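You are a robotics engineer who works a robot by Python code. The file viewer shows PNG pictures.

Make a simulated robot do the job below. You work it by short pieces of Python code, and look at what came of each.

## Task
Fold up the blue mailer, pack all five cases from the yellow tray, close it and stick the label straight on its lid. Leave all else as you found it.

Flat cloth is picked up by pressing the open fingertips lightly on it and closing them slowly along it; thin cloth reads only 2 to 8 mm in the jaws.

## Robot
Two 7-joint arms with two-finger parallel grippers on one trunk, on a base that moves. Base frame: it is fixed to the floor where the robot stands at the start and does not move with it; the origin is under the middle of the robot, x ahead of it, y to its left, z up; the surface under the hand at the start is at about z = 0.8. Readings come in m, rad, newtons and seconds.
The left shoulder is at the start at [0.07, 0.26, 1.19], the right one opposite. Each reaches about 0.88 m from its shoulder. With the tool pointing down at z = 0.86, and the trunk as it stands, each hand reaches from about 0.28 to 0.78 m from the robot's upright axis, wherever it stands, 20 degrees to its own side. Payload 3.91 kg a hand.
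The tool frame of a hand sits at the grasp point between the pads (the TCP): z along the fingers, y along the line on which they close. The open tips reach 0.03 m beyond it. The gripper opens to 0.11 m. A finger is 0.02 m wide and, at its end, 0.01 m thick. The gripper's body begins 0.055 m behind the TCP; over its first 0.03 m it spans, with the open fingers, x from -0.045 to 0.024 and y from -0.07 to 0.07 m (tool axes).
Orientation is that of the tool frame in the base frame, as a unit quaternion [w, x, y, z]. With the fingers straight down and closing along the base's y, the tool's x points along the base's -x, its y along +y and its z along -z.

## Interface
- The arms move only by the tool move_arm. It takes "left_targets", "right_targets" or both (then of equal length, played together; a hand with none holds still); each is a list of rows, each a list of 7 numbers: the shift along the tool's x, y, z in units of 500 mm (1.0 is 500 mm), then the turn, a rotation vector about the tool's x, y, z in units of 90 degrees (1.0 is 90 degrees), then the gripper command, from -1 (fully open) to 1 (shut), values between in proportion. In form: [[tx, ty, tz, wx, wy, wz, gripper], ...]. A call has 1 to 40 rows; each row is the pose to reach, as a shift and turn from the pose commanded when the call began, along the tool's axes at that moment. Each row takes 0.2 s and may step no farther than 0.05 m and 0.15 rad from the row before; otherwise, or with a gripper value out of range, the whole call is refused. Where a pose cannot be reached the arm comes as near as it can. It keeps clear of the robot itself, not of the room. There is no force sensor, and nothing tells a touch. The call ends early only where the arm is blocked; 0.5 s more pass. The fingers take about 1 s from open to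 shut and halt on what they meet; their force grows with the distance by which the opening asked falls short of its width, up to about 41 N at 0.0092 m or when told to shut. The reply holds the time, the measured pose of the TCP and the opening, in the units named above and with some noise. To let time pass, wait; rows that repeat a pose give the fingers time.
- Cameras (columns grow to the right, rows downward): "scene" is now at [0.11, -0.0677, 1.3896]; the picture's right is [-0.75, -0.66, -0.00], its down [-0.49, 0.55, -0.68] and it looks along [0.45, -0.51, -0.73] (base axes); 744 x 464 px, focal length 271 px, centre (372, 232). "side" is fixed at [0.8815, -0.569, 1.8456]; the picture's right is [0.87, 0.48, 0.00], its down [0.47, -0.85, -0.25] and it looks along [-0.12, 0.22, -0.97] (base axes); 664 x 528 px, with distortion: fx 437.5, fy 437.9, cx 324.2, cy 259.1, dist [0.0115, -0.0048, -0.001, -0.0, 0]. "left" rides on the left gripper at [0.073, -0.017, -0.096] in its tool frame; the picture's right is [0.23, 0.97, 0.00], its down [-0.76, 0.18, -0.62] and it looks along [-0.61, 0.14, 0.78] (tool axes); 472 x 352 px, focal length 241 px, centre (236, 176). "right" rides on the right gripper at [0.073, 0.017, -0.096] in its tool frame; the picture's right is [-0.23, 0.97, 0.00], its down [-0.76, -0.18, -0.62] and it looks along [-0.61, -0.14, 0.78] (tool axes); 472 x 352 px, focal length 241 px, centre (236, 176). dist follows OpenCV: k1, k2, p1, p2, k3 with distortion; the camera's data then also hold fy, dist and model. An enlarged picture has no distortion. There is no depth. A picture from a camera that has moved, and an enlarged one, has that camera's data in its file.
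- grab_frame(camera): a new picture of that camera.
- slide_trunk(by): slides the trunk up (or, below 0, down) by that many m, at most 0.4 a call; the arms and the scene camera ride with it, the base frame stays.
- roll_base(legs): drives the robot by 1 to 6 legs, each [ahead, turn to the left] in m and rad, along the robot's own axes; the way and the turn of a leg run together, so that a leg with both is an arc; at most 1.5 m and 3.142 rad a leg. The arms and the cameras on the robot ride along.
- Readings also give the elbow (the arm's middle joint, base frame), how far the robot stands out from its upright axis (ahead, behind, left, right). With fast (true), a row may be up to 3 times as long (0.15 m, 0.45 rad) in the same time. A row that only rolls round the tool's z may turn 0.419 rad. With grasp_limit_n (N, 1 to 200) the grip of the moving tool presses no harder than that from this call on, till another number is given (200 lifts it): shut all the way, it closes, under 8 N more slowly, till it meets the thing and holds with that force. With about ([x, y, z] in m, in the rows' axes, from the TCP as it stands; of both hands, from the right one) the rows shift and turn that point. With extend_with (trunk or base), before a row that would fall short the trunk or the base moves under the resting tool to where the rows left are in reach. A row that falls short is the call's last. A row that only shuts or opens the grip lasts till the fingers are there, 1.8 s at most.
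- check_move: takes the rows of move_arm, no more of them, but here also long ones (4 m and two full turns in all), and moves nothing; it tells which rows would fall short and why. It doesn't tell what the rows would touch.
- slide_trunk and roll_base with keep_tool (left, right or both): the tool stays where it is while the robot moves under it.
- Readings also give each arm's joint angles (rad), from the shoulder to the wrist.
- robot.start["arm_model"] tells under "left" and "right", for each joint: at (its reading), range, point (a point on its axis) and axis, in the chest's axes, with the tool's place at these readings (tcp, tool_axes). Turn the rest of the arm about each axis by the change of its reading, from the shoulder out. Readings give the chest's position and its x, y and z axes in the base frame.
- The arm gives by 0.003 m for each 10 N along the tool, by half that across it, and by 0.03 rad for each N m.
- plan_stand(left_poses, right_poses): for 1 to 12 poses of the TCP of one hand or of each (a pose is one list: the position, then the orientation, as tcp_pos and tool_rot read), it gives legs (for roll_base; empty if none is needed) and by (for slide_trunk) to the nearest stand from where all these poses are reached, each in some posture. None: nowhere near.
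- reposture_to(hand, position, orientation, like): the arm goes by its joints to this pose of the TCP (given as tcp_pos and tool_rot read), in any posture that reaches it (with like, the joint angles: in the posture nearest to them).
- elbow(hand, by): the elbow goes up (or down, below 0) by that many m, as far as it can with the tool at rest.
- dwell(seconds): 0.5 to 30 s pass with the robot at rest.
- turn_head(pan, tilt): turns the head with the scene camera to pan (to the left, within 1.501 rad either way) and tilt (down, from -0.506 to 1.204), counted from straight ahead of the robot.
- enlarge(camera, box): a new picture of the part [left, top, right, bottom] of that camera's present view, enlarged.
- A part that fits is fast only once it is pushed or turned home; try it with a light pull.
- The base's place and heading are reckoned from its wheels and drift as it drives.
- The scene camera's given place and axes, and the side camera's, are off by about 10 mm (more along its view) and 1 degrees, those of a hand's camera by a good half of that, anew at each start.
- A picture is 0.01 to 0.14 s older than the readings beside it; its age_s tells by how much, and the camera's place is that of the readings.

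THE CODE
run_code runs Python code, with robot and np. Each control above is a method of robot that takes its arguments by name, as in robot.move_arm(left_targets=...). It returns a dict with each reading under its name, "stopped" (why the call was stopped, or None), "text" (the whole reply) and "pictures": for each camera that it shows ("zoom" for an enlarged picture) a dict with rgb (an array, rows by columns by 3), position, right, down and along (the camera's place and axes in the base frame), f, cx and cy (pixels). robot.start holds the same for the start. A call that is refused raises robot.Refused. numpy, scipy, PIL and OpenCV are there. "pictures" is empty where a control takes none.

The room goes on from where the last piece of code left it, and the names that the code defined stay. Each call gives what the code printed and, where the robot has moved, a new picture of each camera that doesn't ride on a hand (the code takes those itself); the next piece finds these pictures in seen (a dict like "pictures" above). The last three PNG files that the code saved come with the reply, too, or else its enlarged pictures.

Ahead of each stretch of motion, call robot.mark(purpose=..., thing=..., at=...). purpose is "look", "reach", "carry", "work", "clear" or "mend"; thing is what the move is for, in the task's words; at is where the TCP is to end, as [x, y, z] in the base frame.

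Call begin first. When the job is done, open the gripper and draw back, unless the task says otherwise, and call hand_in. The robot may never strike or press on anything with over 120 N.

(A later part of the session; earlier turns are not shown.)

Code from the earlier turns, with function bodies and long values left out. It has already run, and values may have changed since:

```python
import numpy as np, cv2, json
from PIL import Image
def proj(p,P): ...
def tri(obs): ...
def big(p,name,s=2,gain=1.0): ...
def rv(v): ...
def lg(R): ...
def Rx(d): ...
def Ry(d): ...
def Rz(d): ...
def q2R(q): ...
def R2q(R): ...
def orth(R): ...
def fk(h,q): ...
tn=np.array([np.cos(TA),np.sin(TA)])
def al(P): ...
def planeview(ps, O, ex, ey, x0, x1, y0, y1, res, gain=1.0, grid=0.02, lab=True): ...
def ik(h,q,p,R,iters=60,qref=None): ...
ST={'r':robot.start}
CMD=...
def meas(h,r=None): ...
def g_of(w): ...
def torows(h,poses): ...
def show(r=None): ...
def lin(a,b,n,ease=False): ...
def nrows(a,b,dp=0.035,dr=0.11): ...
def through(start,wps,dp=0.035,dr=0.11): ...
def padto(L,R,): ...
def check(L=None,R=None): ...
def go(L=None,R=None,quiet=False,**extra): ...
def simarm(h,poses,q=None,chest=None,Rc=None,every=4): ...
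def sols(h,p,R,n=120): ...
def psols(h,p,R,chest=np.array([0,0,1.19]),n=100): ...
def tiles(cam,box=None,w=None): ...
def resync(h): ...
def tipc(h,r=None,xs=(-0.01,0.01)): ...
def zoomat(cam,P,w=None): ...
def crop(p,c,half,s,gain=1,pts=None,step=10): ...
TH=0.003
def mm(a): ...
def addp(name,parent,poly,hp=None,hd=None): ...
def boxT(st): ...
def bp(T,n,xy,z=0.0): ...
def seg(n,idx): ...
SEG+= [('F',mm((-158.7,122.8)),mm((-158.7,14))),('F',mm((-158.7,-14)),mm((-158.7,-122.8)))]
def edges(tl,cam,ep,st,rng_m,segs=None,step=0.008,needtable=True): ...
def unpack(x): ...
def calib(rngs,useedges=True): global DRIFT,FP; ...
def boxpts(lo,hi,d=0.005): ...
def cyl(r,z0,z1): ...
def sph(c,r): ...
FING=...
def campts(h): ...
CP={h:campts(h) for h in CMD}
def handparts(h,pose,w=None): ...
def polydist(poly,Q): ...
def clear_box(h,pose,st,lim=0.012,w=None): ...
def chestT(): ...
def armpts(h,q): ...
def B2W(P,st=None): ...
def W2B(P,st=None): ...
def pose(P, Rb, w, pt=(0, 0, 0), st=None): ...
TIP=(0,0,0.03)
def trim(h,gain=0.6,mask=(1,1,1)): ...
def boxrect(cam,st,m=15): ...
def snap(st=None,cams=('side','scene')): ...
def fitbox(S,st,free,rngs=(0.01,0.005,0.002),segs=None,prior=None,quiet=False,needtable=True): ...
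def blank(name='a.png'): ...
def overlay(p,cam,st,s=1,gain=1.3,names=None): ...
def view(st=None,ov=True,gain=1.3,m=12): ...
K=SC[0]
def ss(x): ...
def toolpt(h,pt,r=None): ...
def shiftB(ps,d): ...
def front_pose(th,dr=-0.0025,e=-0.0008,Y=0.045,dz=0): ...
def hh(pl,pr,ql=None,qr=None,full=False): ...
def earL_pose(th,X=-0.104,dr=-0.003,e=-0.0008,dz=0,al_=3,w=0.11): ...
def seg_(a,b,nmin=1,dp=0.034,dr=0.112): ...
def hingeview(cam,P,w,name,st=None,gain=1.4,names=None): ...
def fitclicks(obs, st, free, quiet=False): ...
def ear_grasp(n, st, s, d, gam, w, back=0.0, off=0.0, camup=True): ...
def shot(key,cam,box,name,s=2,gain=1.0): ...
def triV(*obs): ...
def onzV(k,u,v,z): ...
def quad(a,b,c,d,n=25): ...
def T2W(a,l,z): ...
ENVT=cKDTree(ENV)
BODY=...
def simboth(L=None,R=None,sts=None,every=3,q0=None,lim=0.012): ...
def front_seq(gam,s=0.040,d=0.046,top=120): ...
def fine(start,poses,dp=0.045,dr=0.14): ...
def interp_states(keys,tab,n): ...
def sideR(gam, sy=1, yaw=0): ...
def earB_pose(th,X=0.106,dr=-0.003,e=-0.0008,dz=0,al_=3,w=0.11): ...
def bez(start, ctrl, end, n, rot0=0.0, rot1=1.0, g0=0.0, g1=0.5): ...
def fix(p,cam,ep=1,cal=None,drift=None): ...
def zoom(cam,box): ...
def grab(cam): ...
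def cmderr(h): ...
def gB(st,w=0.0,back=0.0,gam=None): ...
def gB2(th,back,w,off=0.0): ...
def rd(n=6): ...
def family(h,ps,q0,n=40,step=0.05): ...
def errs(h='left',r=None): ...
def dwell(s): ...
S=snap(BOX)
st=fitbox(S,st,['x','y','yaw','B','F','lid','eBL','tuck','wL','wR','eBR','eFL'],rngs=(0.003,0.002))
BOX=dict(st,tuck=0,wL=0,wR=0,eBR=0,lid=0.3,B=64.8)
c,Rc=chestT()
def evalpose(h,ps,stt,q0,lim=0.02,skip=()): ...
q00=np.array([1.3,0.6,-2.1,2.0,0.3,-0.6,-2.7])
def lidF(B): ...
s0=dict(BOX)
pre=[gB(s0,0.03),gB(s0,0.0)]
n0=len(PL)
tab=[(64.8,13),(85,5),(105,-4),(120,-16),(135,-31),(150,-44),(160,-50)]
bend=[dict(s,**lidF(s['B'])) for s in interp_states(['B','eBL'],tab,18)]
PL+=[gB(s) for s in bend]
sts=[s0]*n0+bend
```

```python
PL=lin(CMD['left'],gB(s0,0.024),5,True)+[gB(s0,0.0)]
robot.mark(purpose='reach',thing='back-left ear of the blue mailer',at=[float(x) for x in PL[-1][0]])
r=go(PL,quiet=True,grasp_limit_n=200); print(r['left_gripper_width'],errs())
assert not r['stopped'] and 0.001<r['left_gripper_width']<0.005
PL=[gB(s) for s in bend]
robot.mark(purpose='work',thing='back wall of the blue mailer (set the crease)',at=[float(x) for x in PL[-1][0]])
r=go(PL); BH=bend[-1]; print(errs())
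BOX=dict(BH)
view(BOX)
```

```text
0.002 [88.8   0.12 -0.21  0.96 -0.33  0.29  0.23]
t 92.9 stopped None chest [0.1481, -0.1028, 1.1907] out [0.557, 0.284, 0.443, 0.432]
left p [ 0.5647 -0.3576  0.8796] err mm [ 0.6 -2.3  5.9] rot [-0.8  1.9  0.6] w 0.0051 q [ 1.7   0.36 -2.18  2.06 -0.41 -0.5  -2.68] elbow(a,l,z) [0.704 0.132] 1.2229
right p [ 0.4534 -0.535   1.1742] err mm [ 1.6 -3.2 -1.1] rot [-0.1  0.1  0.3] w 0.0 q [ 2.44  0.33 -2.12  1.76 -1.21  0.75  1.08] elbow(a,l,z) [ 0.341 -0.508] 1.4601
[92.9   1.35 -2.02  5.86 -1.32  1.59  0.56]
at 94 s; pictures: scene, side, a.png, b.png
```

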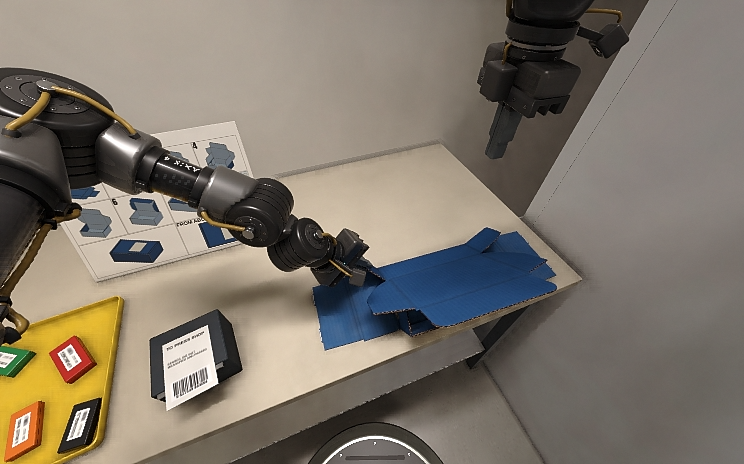

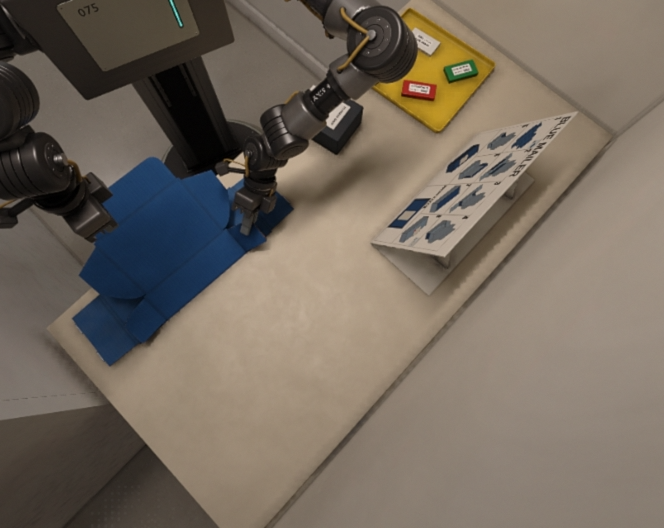

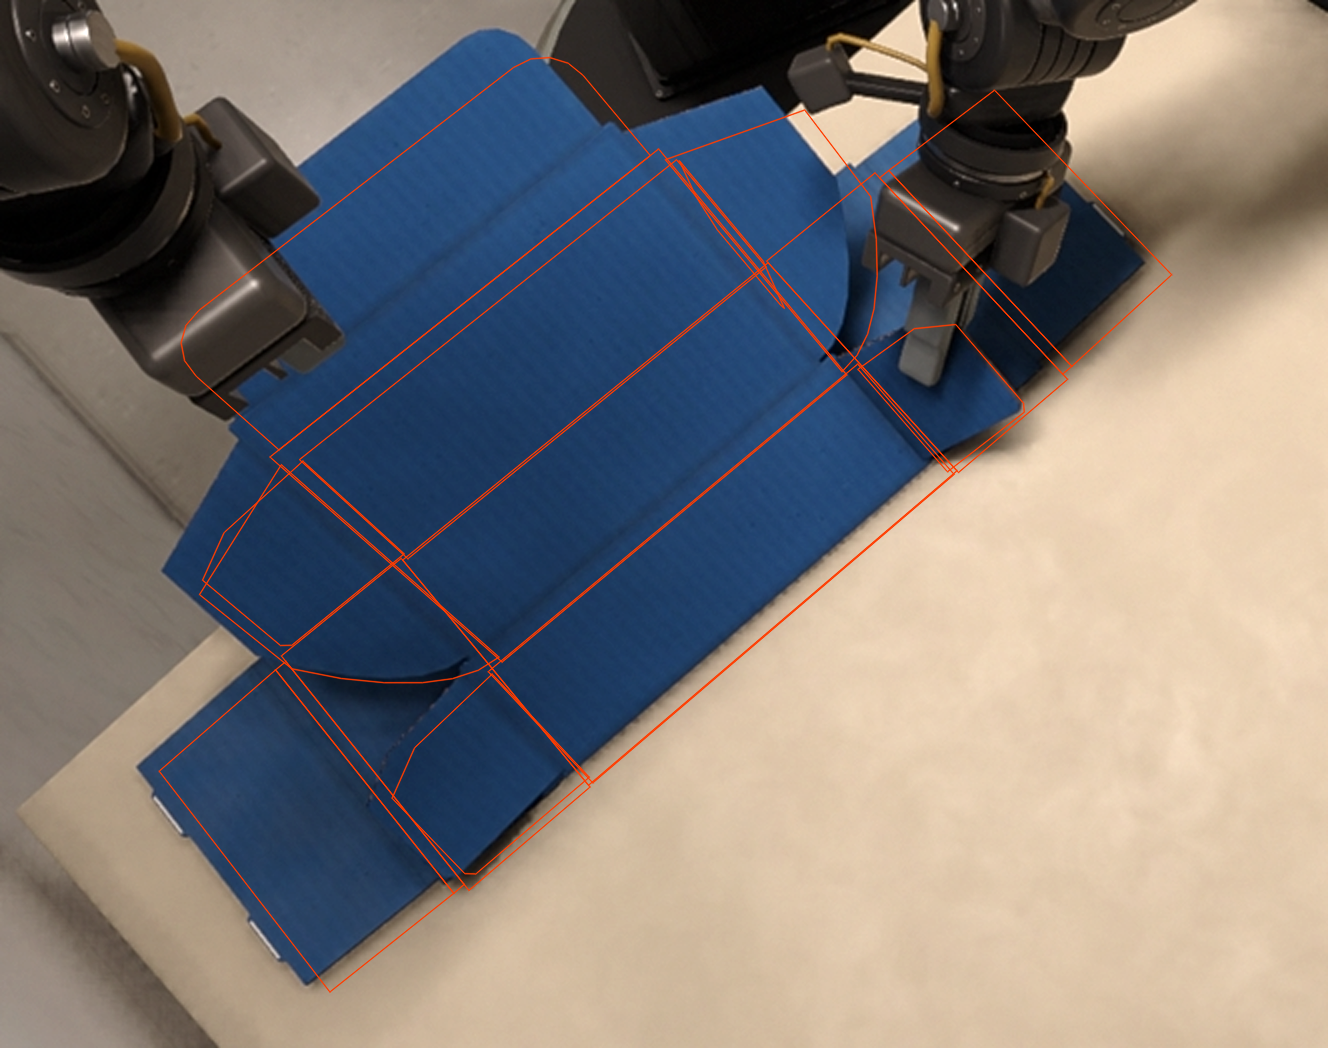

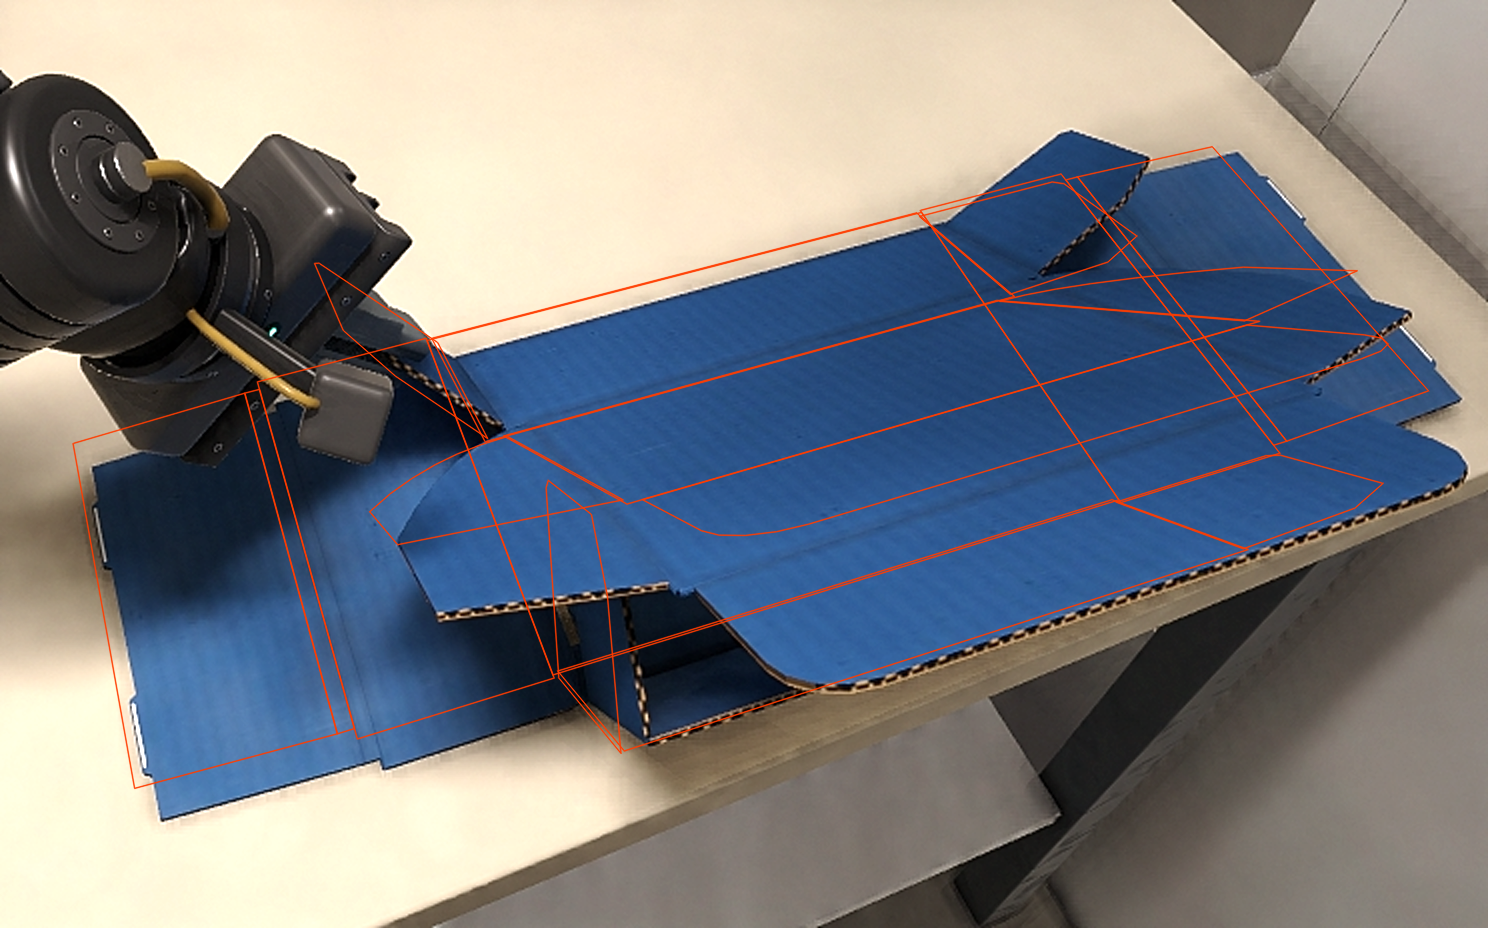

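```python
S=snap(BOX)
st=dict(BOX,B=150,lid=-8,eBL=-45,eBR=-25,F=57,x=BOX['x']-0.009,y=BOX['y']-0.004,yaw=BOX['yaw']+0.8)
sg_=[s for s in SEG if s[0] in('iL','iR','oL','oR')]
st=fitbox(S,st,['x','y','yaw'],rngs=(0.012,0.006,0.003),segs=sg_)
shot('s1','side',[60,140,330,370],'a.png',2,1.5)
shot('c1','scene',[300,205,575,375],'b.png',2,1.4)
st2=fitbox(S,st,['B','lid','eBR','tuck'],rngs=(0.02,0.012,0.006,0.003),segs=[s for s in SEG if s[0] in('wL','wR','tuck','eBR')],needtable=False)
Image.fromarray(overlay(zoom('scene',[300,205,575,375]),'scene',st2,2,1.4)).save('c.png')
```

```text
n {'iL': 30, 'iR': 5} med mm 0.37 {'x': 0.4634, 'y': -0.5051, 'yaw': -17.2502}
n {'tuck': 24, 'wL': 13, 'eBR': 11, 'wR': 12} med mm 0.59 {'B': 149.0144, 'lid': -6.2986, 'eBR': -21.5506, 'tuck': -1.9621}
at 95 s; pictures: a.png, b.png, c.png
```

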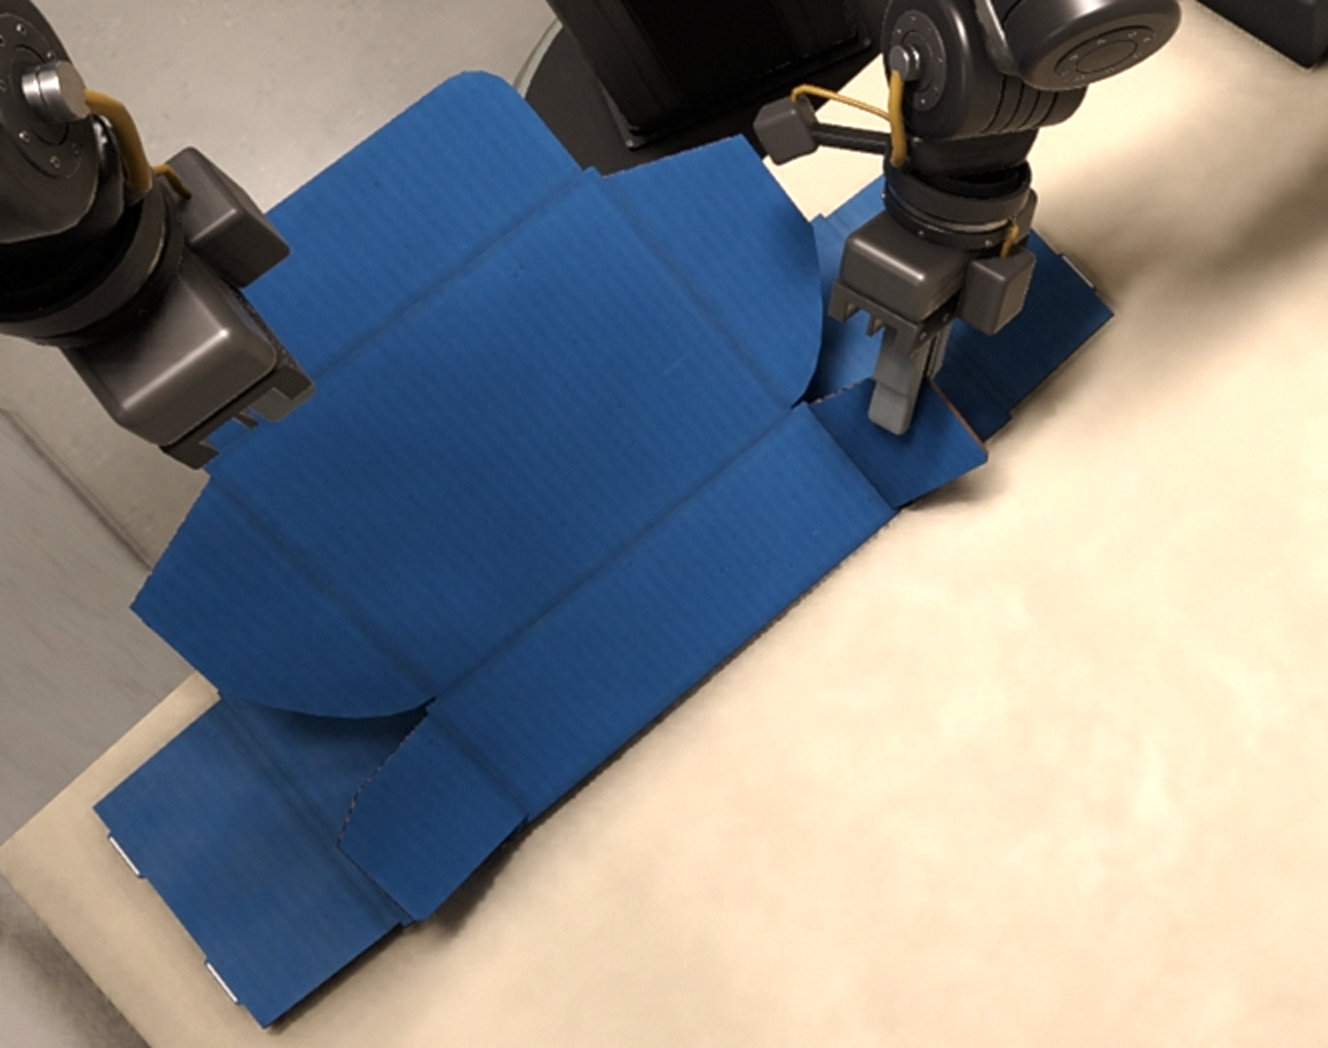

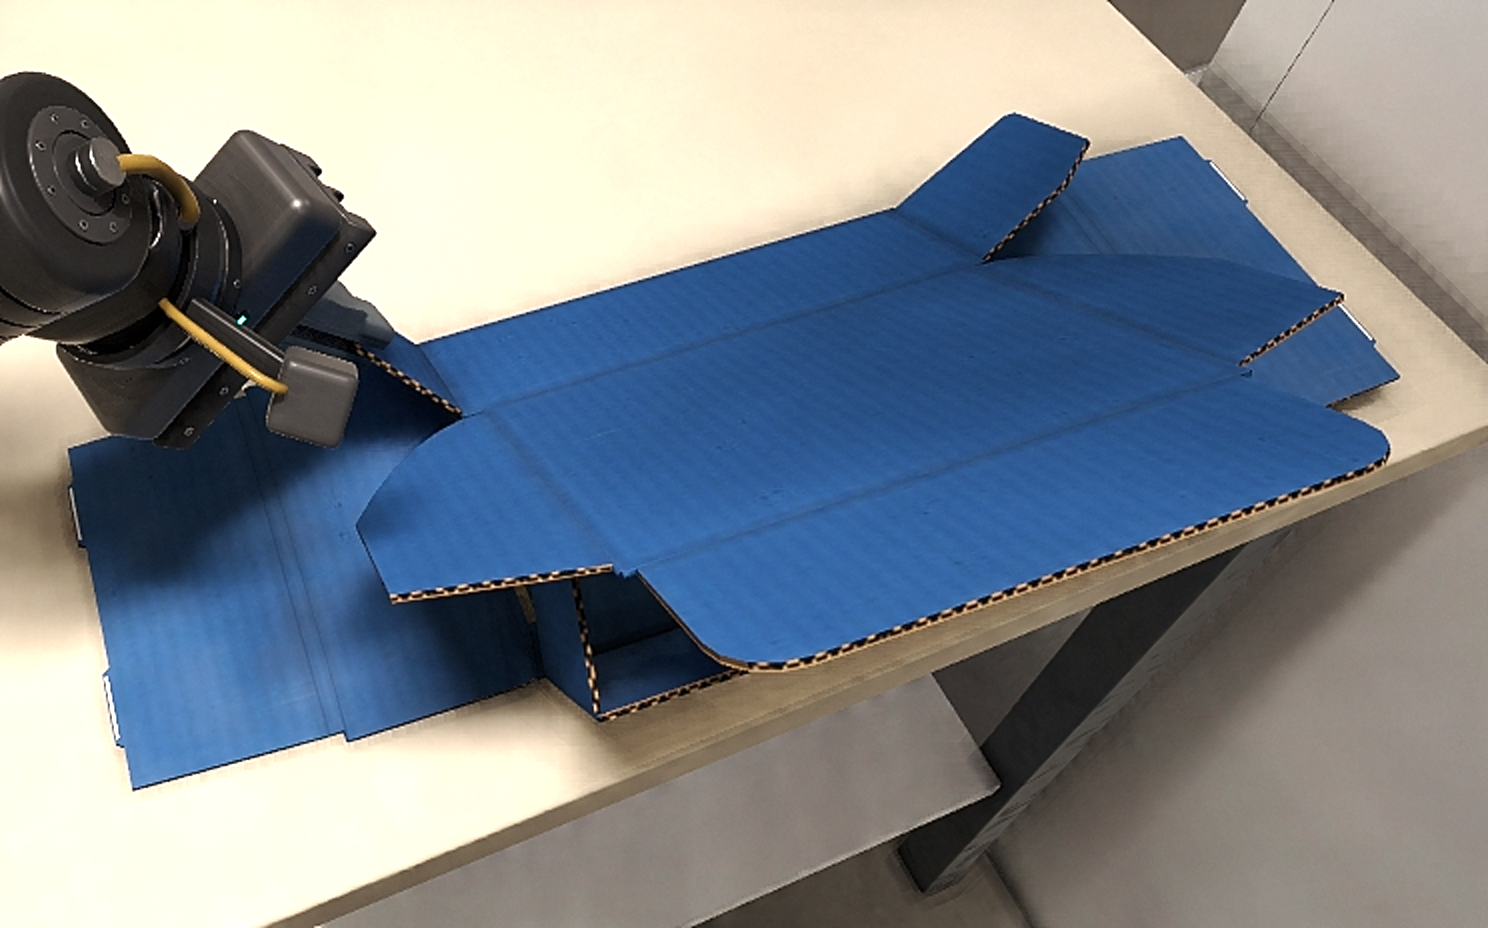

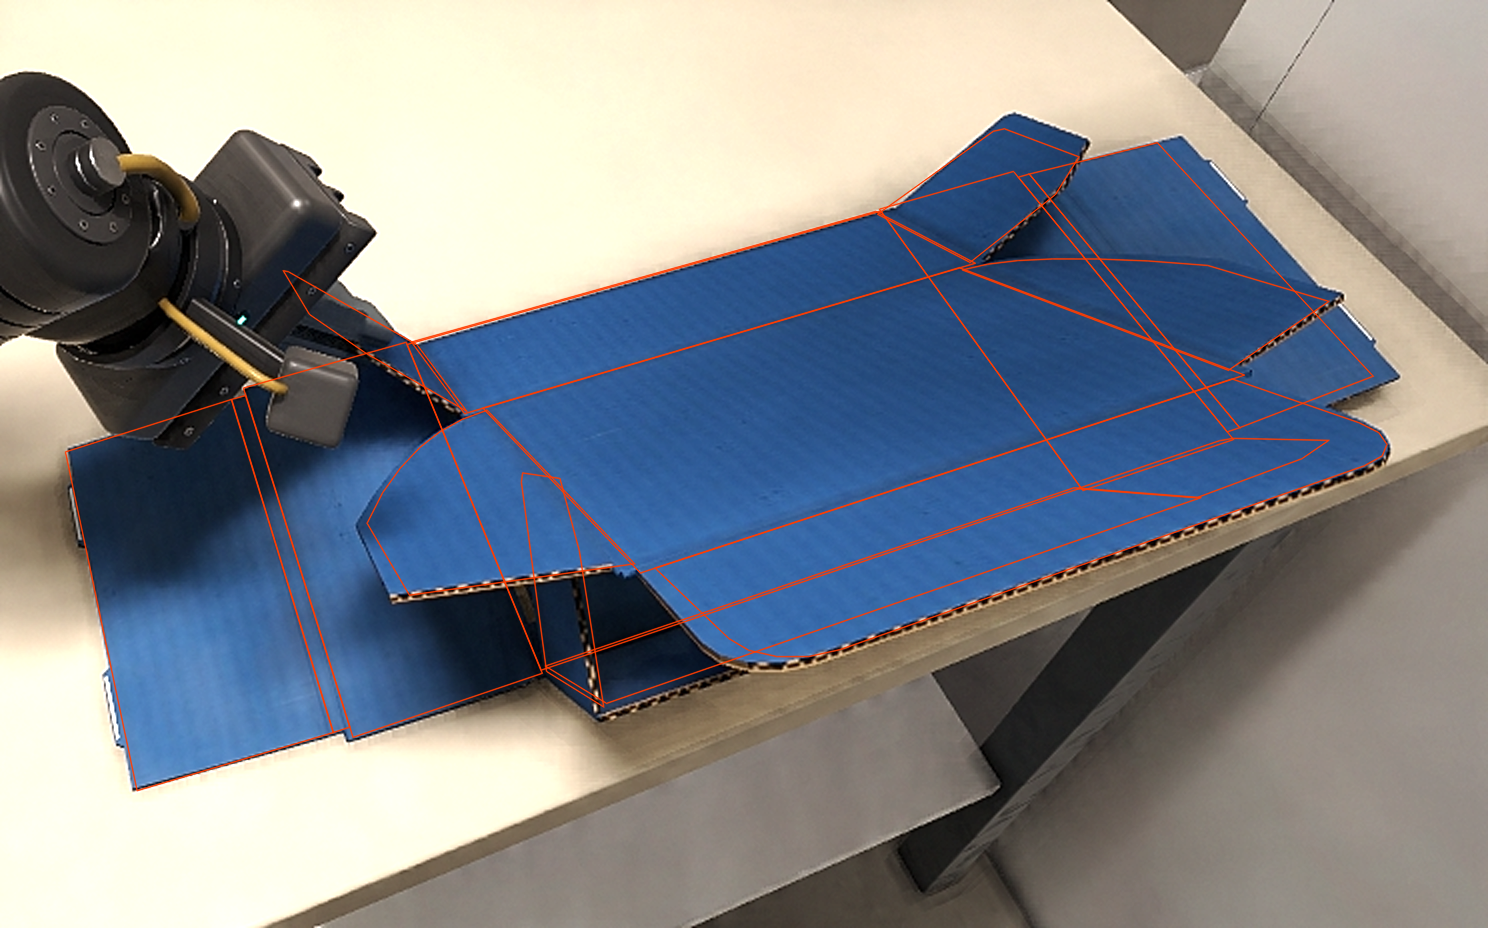

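```python
BOX=dict(BH)
tab=[(160,-50),(150,-44),(135,-33),(120,-24),(100,-17),(80,-15)]
back=[dict(s,**lidF(s['B'])) for s in interp_states(['B','eBL'],tab,13)]
PL=[gB(s) for s in back]+[gB(back[-1],0.06)]
print(len(fine(CMD['left'],PL,0.05,0.149)),len(PL))
simboth(PL,None,back,every=3)
robot.mark(purpose='work',thing='back wall of the blue mailer (back to upright)',at=[float(x) for x in PL[-1][0]])
r=go(PL); BH=back[-1]; print(errs())
BOX=dict(BH,B=78,eBR=-5)
view(BOX)
```

```text
14 14
0  hh 0.255  l q[ 1.7  0.4 -2.2  2.  -0.4 -0.4 -2.7] {'f+:eBL': -1.5, 'f-:eBL': -1.5}
3  hh 0.255  l q[ 1.6  0.5 -2.1  1.9 -0.2 -0.2 -2.7] {'f+:eBL': -1.5, 'f-:eBL': -1.5}
6  hh 0.268  l q[ 1.5  0.6 -2.1  1.8 -0.1  0.  -2.5] {'f+:eBL': -1.5, 'f-:eBL': -1.5}
9  hh 0.294  l q[ 1.4  0.6 -2.   1.7 -0.1  0.3 -2.2] {'f+:eBL': -1.5, 'f-:eBL': -1.5}
12  hh 0.323  l q[ 1.3  0.6 -1.9  1.5 -0.1  0.6 -1.9] {'f+:eBL': -1.5, 'f-:eBL': -1.5}
13  hh 0.323  l q[ 1.3  0.6 -1.9  1.5 -0.1  0.6 -1.9] {}
t 98.5 stopped None chest [0.1477, -0.1032, 1.1908] out [0.611, 0.284, 0.532, 0.432]
left p [ 0.6376 -0.3561  0.8626] err mm [-0.3  0.1  1.3] rot [-0.2  0.3  0.3] w 0.0601 q [ 1.31  0.61 -1.9   1.5  -0.14  0.56 -1.91] elbow(a,l,z) [0.687 0.226] 1.0989
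right p [ 0.4528 -0.5346  1.174 ] err mm [ 1.  -2.8 -1.3] rot [-0.1  0.1  0.3] w 0.0 q [ 2.44  0.33 -2.12  1.76 -1.21  0.75  1.08] elbow(a,l,z) [ 0.344 -0.511] 1.4594
[98.5  -0.32 -0.02  1.3  -0.26  0.19  0.35]
at 99 s; pictures: scene, side, a.png, b.png
```

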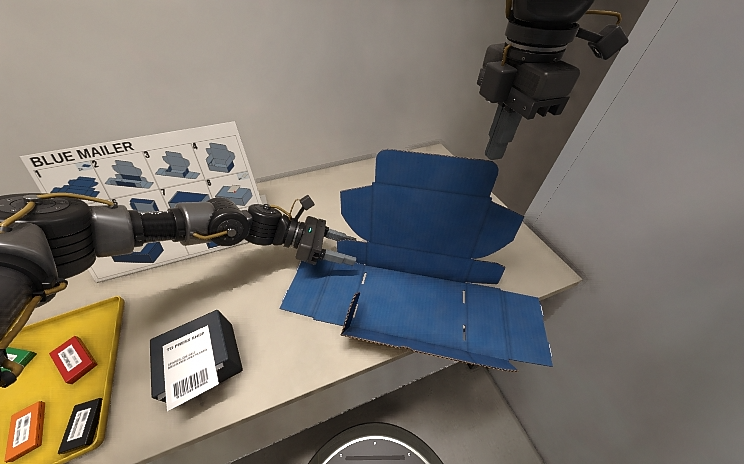

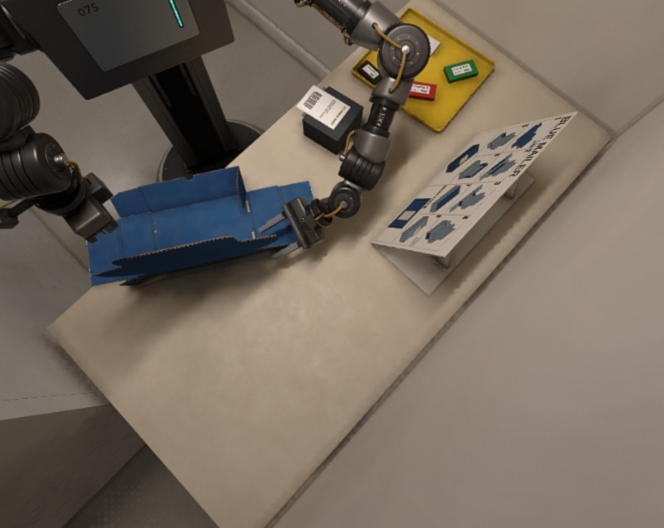

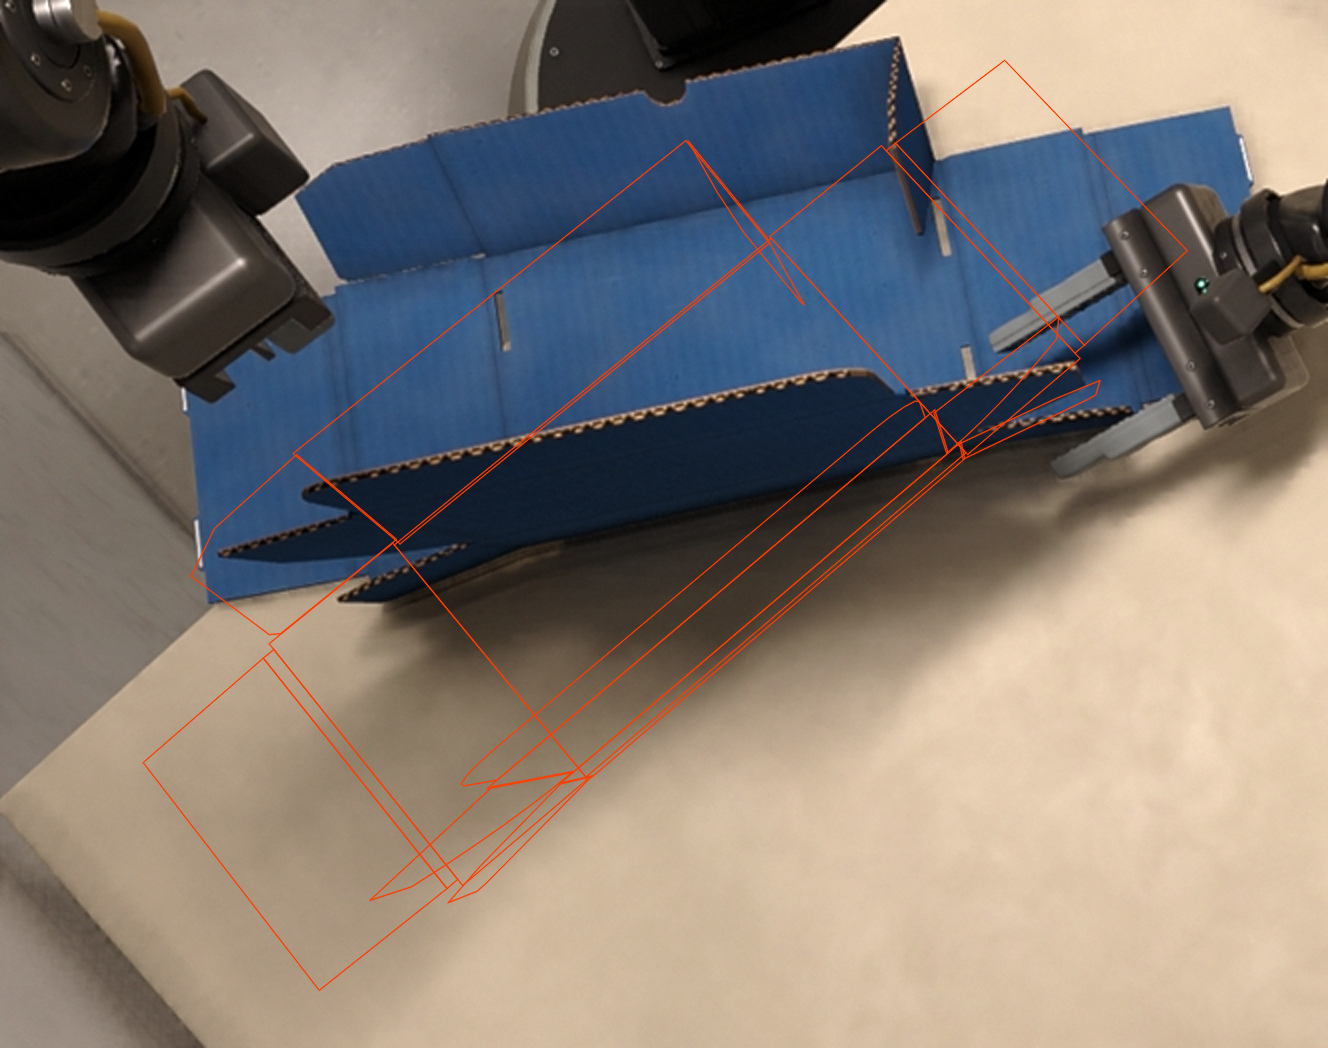

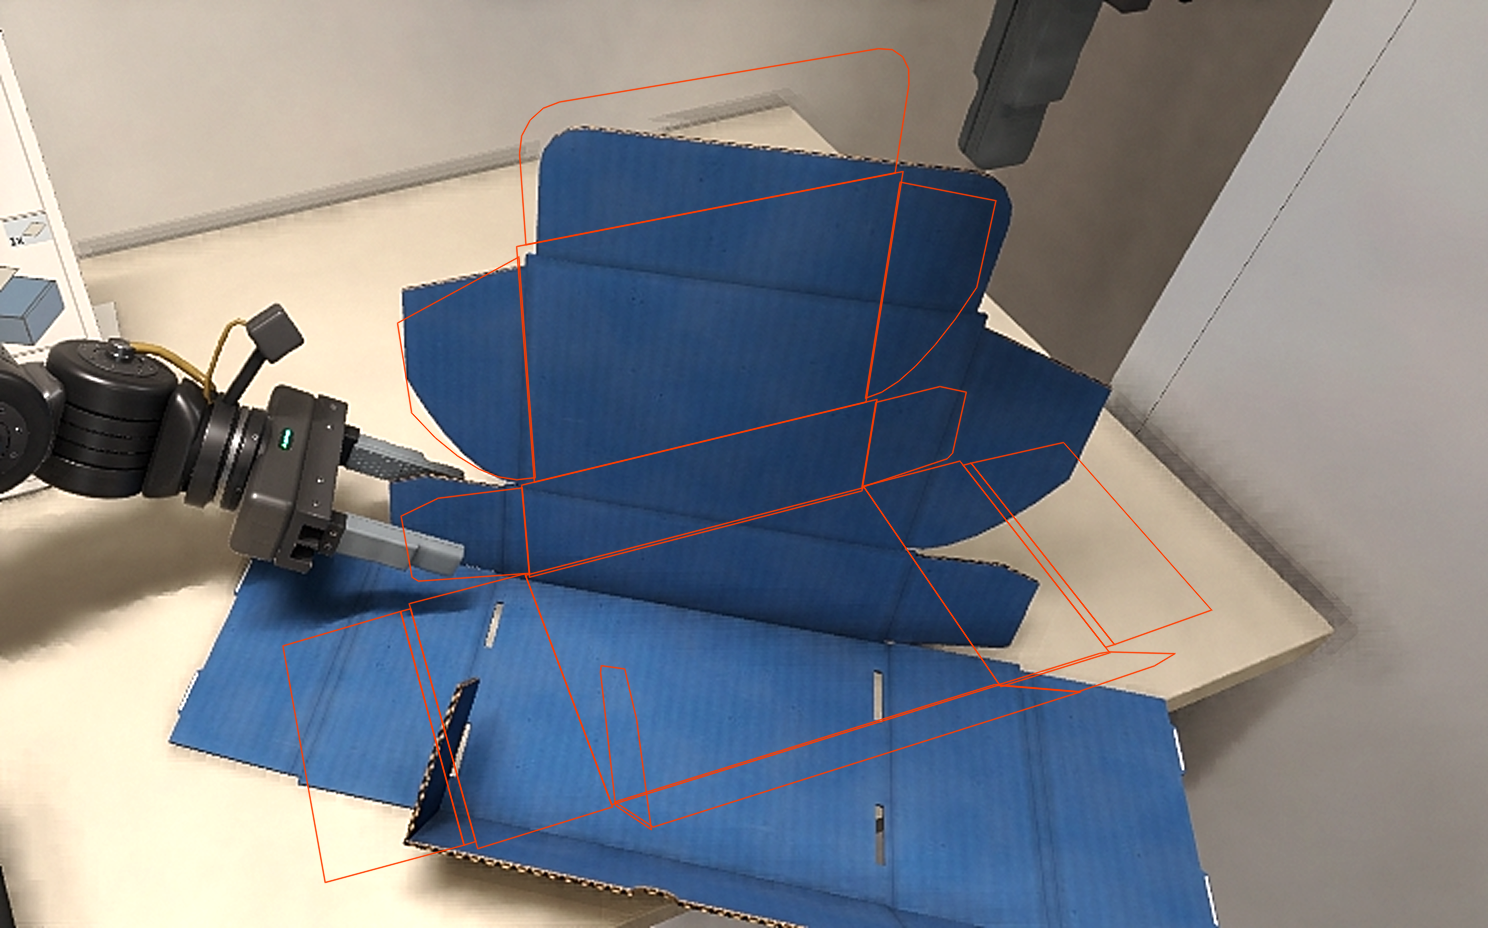

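```python
def reyaw(st,dy,piv=(0.0813,0.1222,0)):
    P=B2W(piv,st); s=dict(st,yaw=st['yaw']+dy); d=P-B2W(piv,s); s['x']+=d[0]; s['y']+=d[1]; return s
st=reyaw(dict(BOX,B=82,eBL=-3,eBR=-15,F=55,lid=0),-28)
BOX=st
S=snap(st)
st=fitbox(S,st,['x','y','yaw'],rngs=(0.015,0.008,0.004),segs=[s for s in SEG if s[0] in('iL','iR','oL','oR')],needtable=False)
st=fitbox(S,st,['x','y','yaw','B','F','lid','eBL','eBR'],rngs=(0.012,0.006,0.003,0.002),needtable=False)
view(st)
```

```text
n {'iL': 32, 'iR': 42} med mm 0.38 {'x': 0.4529, 'y': -0.4184, 'yaw': -47.9477}
n {'F': 52, 'tuck': 55, 'eFL': 27, 'wL': 32, 'iL': 28, 'eBR': 21, 'eFR': 28, 'wR': 27, 'iR': 42, 'eBL': 10} med mm 0.38 {'x': 0.4535, 'y': -0.418, 'yaw': -48.0995, 'B': 78.2136, 'F': 55.9325, 'lid': 2.7193, 'eBL': -2.3535, 'eBR': -8.8323}
at 99 s; pictures: a.png, b.png
```

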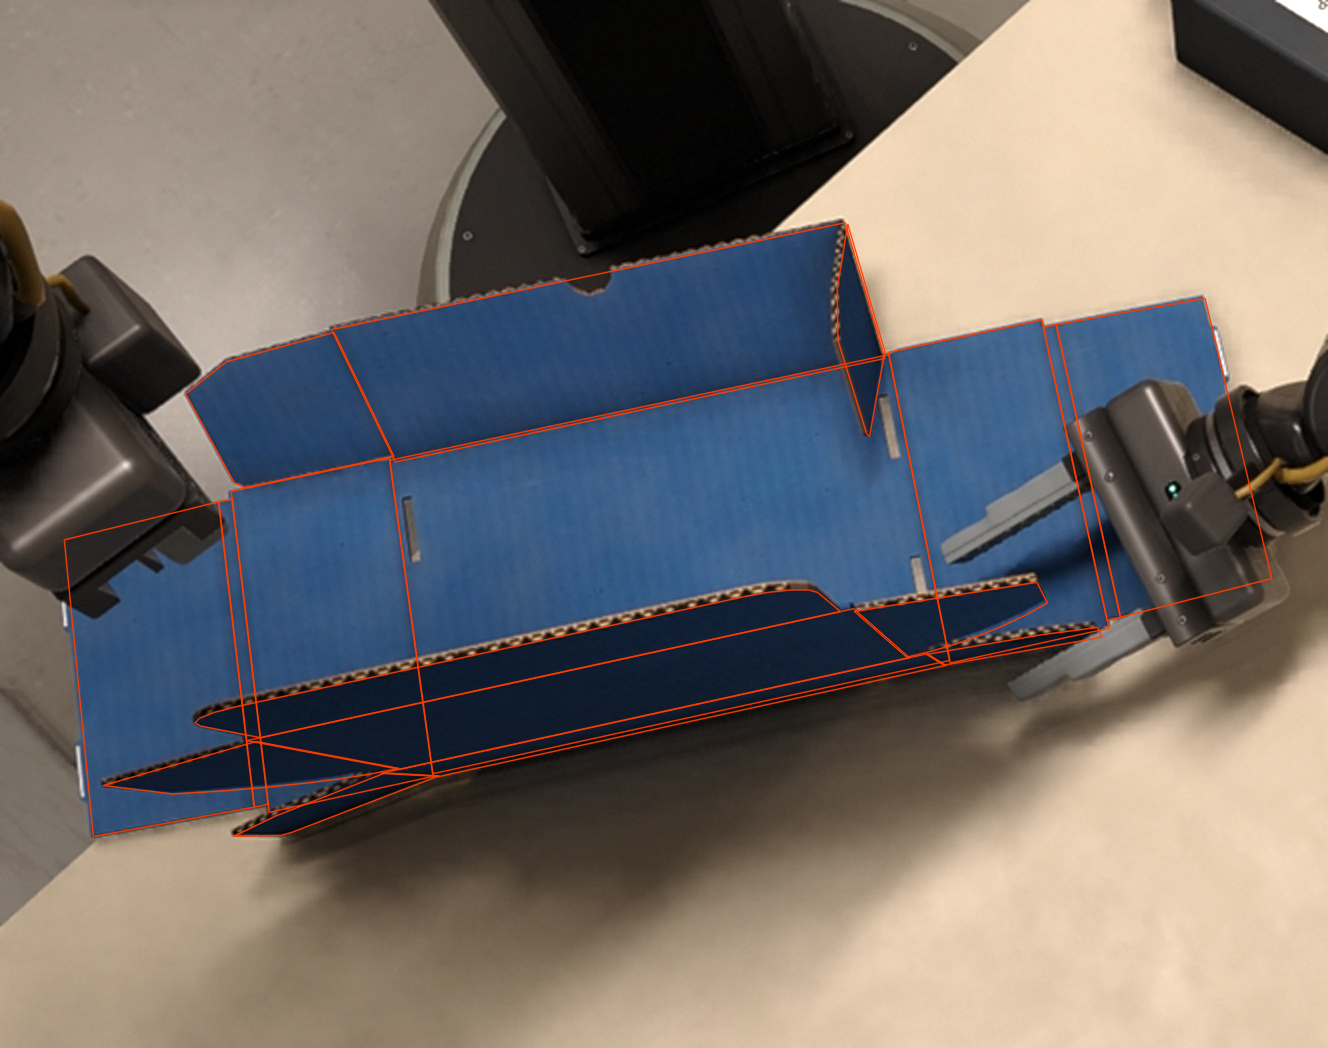

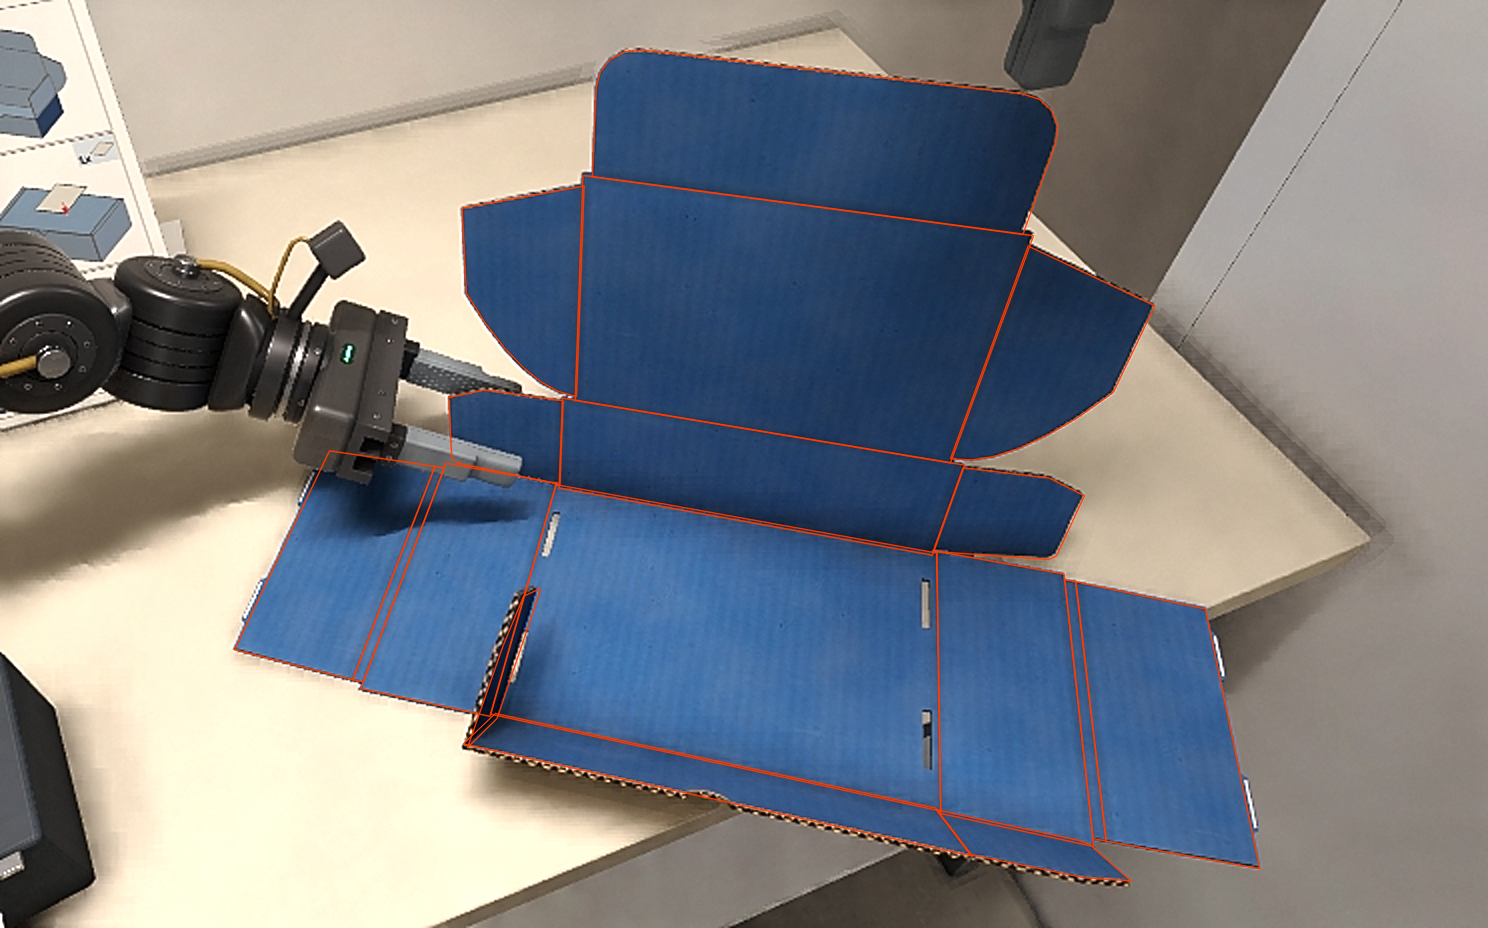

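```python
BOX=dict(st,B=79,lid=1.5,eFL=98.5,eFR=0)
print('now a,l',al([BOX['x'],BOX['y'],0]),'table yaw',np.degrees(np.arctan2(tn[1],tn[0])))
def boxat(a,l,yaw,**kw):
    P=T2W(a,l,0); return dict(BOX,x=float(P[0]),y=float(P[1]),yaw=yaw,**kw)
TG=boxat(0.585,-0.305,-24,F=90)
def sq_pose(stt,Y,d,gam,w,off=0.0,sy=1,lean=None):
    # side hand whose jaw plane is parallel to the back wall; tip centre at (Y, d up the wall), off toward the inside
    B=np.radians(stt['B'] if lean is None else lean); dh=np.array([np.cos(B),0,np.sin(B)]); nin=np.array([-np.sin(B),0,np.cos(B)])
    P=np.array([0.0813*K,Y,TH/2])+d*dh+off*nin
    return pose(P,Ry(90-np.degrees(B))@sideR(gam,sy),w,TIP,stt)
for gam in(10,15,20,27):
  for Y,d in((0.095,0.04),(0.10,0.035),(0.10,0.045)):
    stt=dict(TG,eBL=170,B=84)
    q,e,env,cb=evalpose('left',sq_pose(stt,Y,d,gam,0.009,0.003),stt,np.array(ST['r']['left_joint angles']),lim=0.025,skip=('eBL','B'))
    print(gam,Y,d,np.round(q,1),'ik %.4f env %.3f'%(e,env),cb)
print({h:np.round([CP[h].min(0),CP[h].max(0)],3) for h in CP}); print(np.round([BODY.min(0),BODY.max(0)],3)); print(np.round([FING.min(0),FING.max(0)],4))
```

```text
now a,l [ 0.5438 -0.2912] table yaw -14.500000000000002
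10 0.095 0.04 [ 1.1  0.7 -1.8  1.6  0.1  0.4 -2. ] ik 0.0000 env 0.019 {'f+:lid': 24.8, 'f-:lid': 24.1, 'body:oL': 8.1, 'body:sL': 11.1, 'body:iL': 12.3, 'body:table': 9.3, 'cam:wL': 7.5}
10 0.1 0.035 [ 1.1  0.7 -1.8  1.6  0.2  0.4 -2. ] ik 0.0000 env 0.016 {'f+:base': 24.3, 'f-:base': 23.7, 'body:oL': 3.1, 'body:sL': 5.3, 'body:iL': 6.8, 'body:table': 4.3, 'cam:wL': 12.5}
10 0.1 0.045 [ 1.1  0.7 -1.8  1.6  0.1  0.4 -2. ] ik 0.0000 env 0.020 {'f+:lid': 20.8, 'f+:wL': 23.8, 'f-:lid': 20.0, 'f-:wL': 23.2, 'body:oL': 13.0, 'body:sL': 15.2, 'body:iL': 16.3, 'body:table': 14.3, 'cam:wL': 12.5}
15 0.095 0.04 [ 1.1  0.7 -1.8  1.6  0.1  0.3 -2. ] ik 0.0000 env 0.037 {'f+:lid': 22.4, 'f+:wL': 24.4, 'f-:lid': 21.7, 'f-:wL': 23.8, 'body:oL': 16.2, 'body:sL': 19.6, 'body:iL': 21.3, 'body:table': 17.5, 'cam:wL': 0.1}
15 0.1 0.035 [ 1.1  0.7 -1.8  1.6  0.1  0.4 -2. ] ik 0.0000 env 0.032 {'f+:base': 24.5, 'f-:base': 23.9, 'body:oL': 11.2, 'body:sL': 13.5, 'body:iL': 15.3, 'body:table': 12.5, 'cam:wL': 1.7}
15 0.1 0.045 [ 1.1  0.7 -1.8  1.6  0.1  0.3 -2. ] ik 0.0000 env 0.039 {'f+:lid': 19.0, 'f+:wL': 21.0, 'f-:lid': 18.1, 'f-:wL': 20.3, 'body:oL': 21.2, 'body:sL': 23.2, 'body:iL': 24.9, 'body:table': 22.4, 'cam:wL': 1.6}
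20 0.095 0.04 [ 1.2  0.7 -1.9  1.7 -0.   0.3 -1.9] ik 0.0000 env 0.056 {'f+:lid': 19.9, 'f+:wL': 20.9, 'f-:lid': 19.1, 'f-:wL': 20.1, 'body:wL': 17.9, 'body:oL': 24.6, 'cam:wL': -0.2}
20 0.1 0.035 [ 1.2  0.7 -1.9  1.6  0.   0.3 -2. ] ik 0.0000 env 0.051 {'f+:base': 24.7, 'f-:base': 24.2, 'body:wL': 25.0, 'body:oL': 19.6, 'body:sL': 21.2, 'body:iL': 23.5, 'body:table': 20.8, 'cam:wL': 0.0}
20 0.1 0.045 [ 1.2  0.7 -1.9  1.7 -0.   0.3 -1.9] ik 0.0000 env 0.059 {'f+:lid': 17.0, 'f+:wL': 18.0, 'f-:lid': 16.0, 'f-:wL': 17.1, 'body:wL': 18.3, 'cam:wL': -0.3}
27 0.095 0.04 [ 1.3  0.6 -1.9  1.7 -0.1  0.2 -1.9] ik 0.0000 env 0.086 {'f+:lid': 16.1, 'f+:wL': 14.4, 'f-:lid': 15.0, 'f-:wL': 13.4, 'body:wL': 7.2, 'cam:wL': -0.6}
27 0.1 0.035 [ 1.3  0.6 -1.9  1.7 -0.1  0.2 -1.9] ik 0.0000 env 0.080 {'f+:lid': 22.4, 'f+:wL': 21.1, 'f-:base': 24.7, 'f-:lid': 21.7, 'f-:wL': 20.4, 'body:wL': 14.3, 'cam:wL': -0.5}
27 0.1 0.045 [ 1.3  0.7 -1.9  1.7 -0.1  0.2 -1.9] ik 0.0000 env 0.088 {'f+:lid': 14.0, 'f+:wL': 13.4, 'f-:lid': 12.8, 'f-:wL': 12.2, 'body:wL': 7.7, 'cam:wL': -0.7}
{'left': array([[ 0.03 , -0.039, -0.135],
       [ 0.102,  0.001, -0.085]]), 'right': array([[ 0.03 , -0.001, -0.135],
       [ 0.102,  0.039, -0.085]])}
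[[-0.055 -0.057 -0.245]
 [ 0.055  0.057 -0.055]]
[[-0.014  0.    -0.07 ]
 [ 0.014  0.016  0.03 ]]
at 99 s; pictures: none, as the robot has not moved
```

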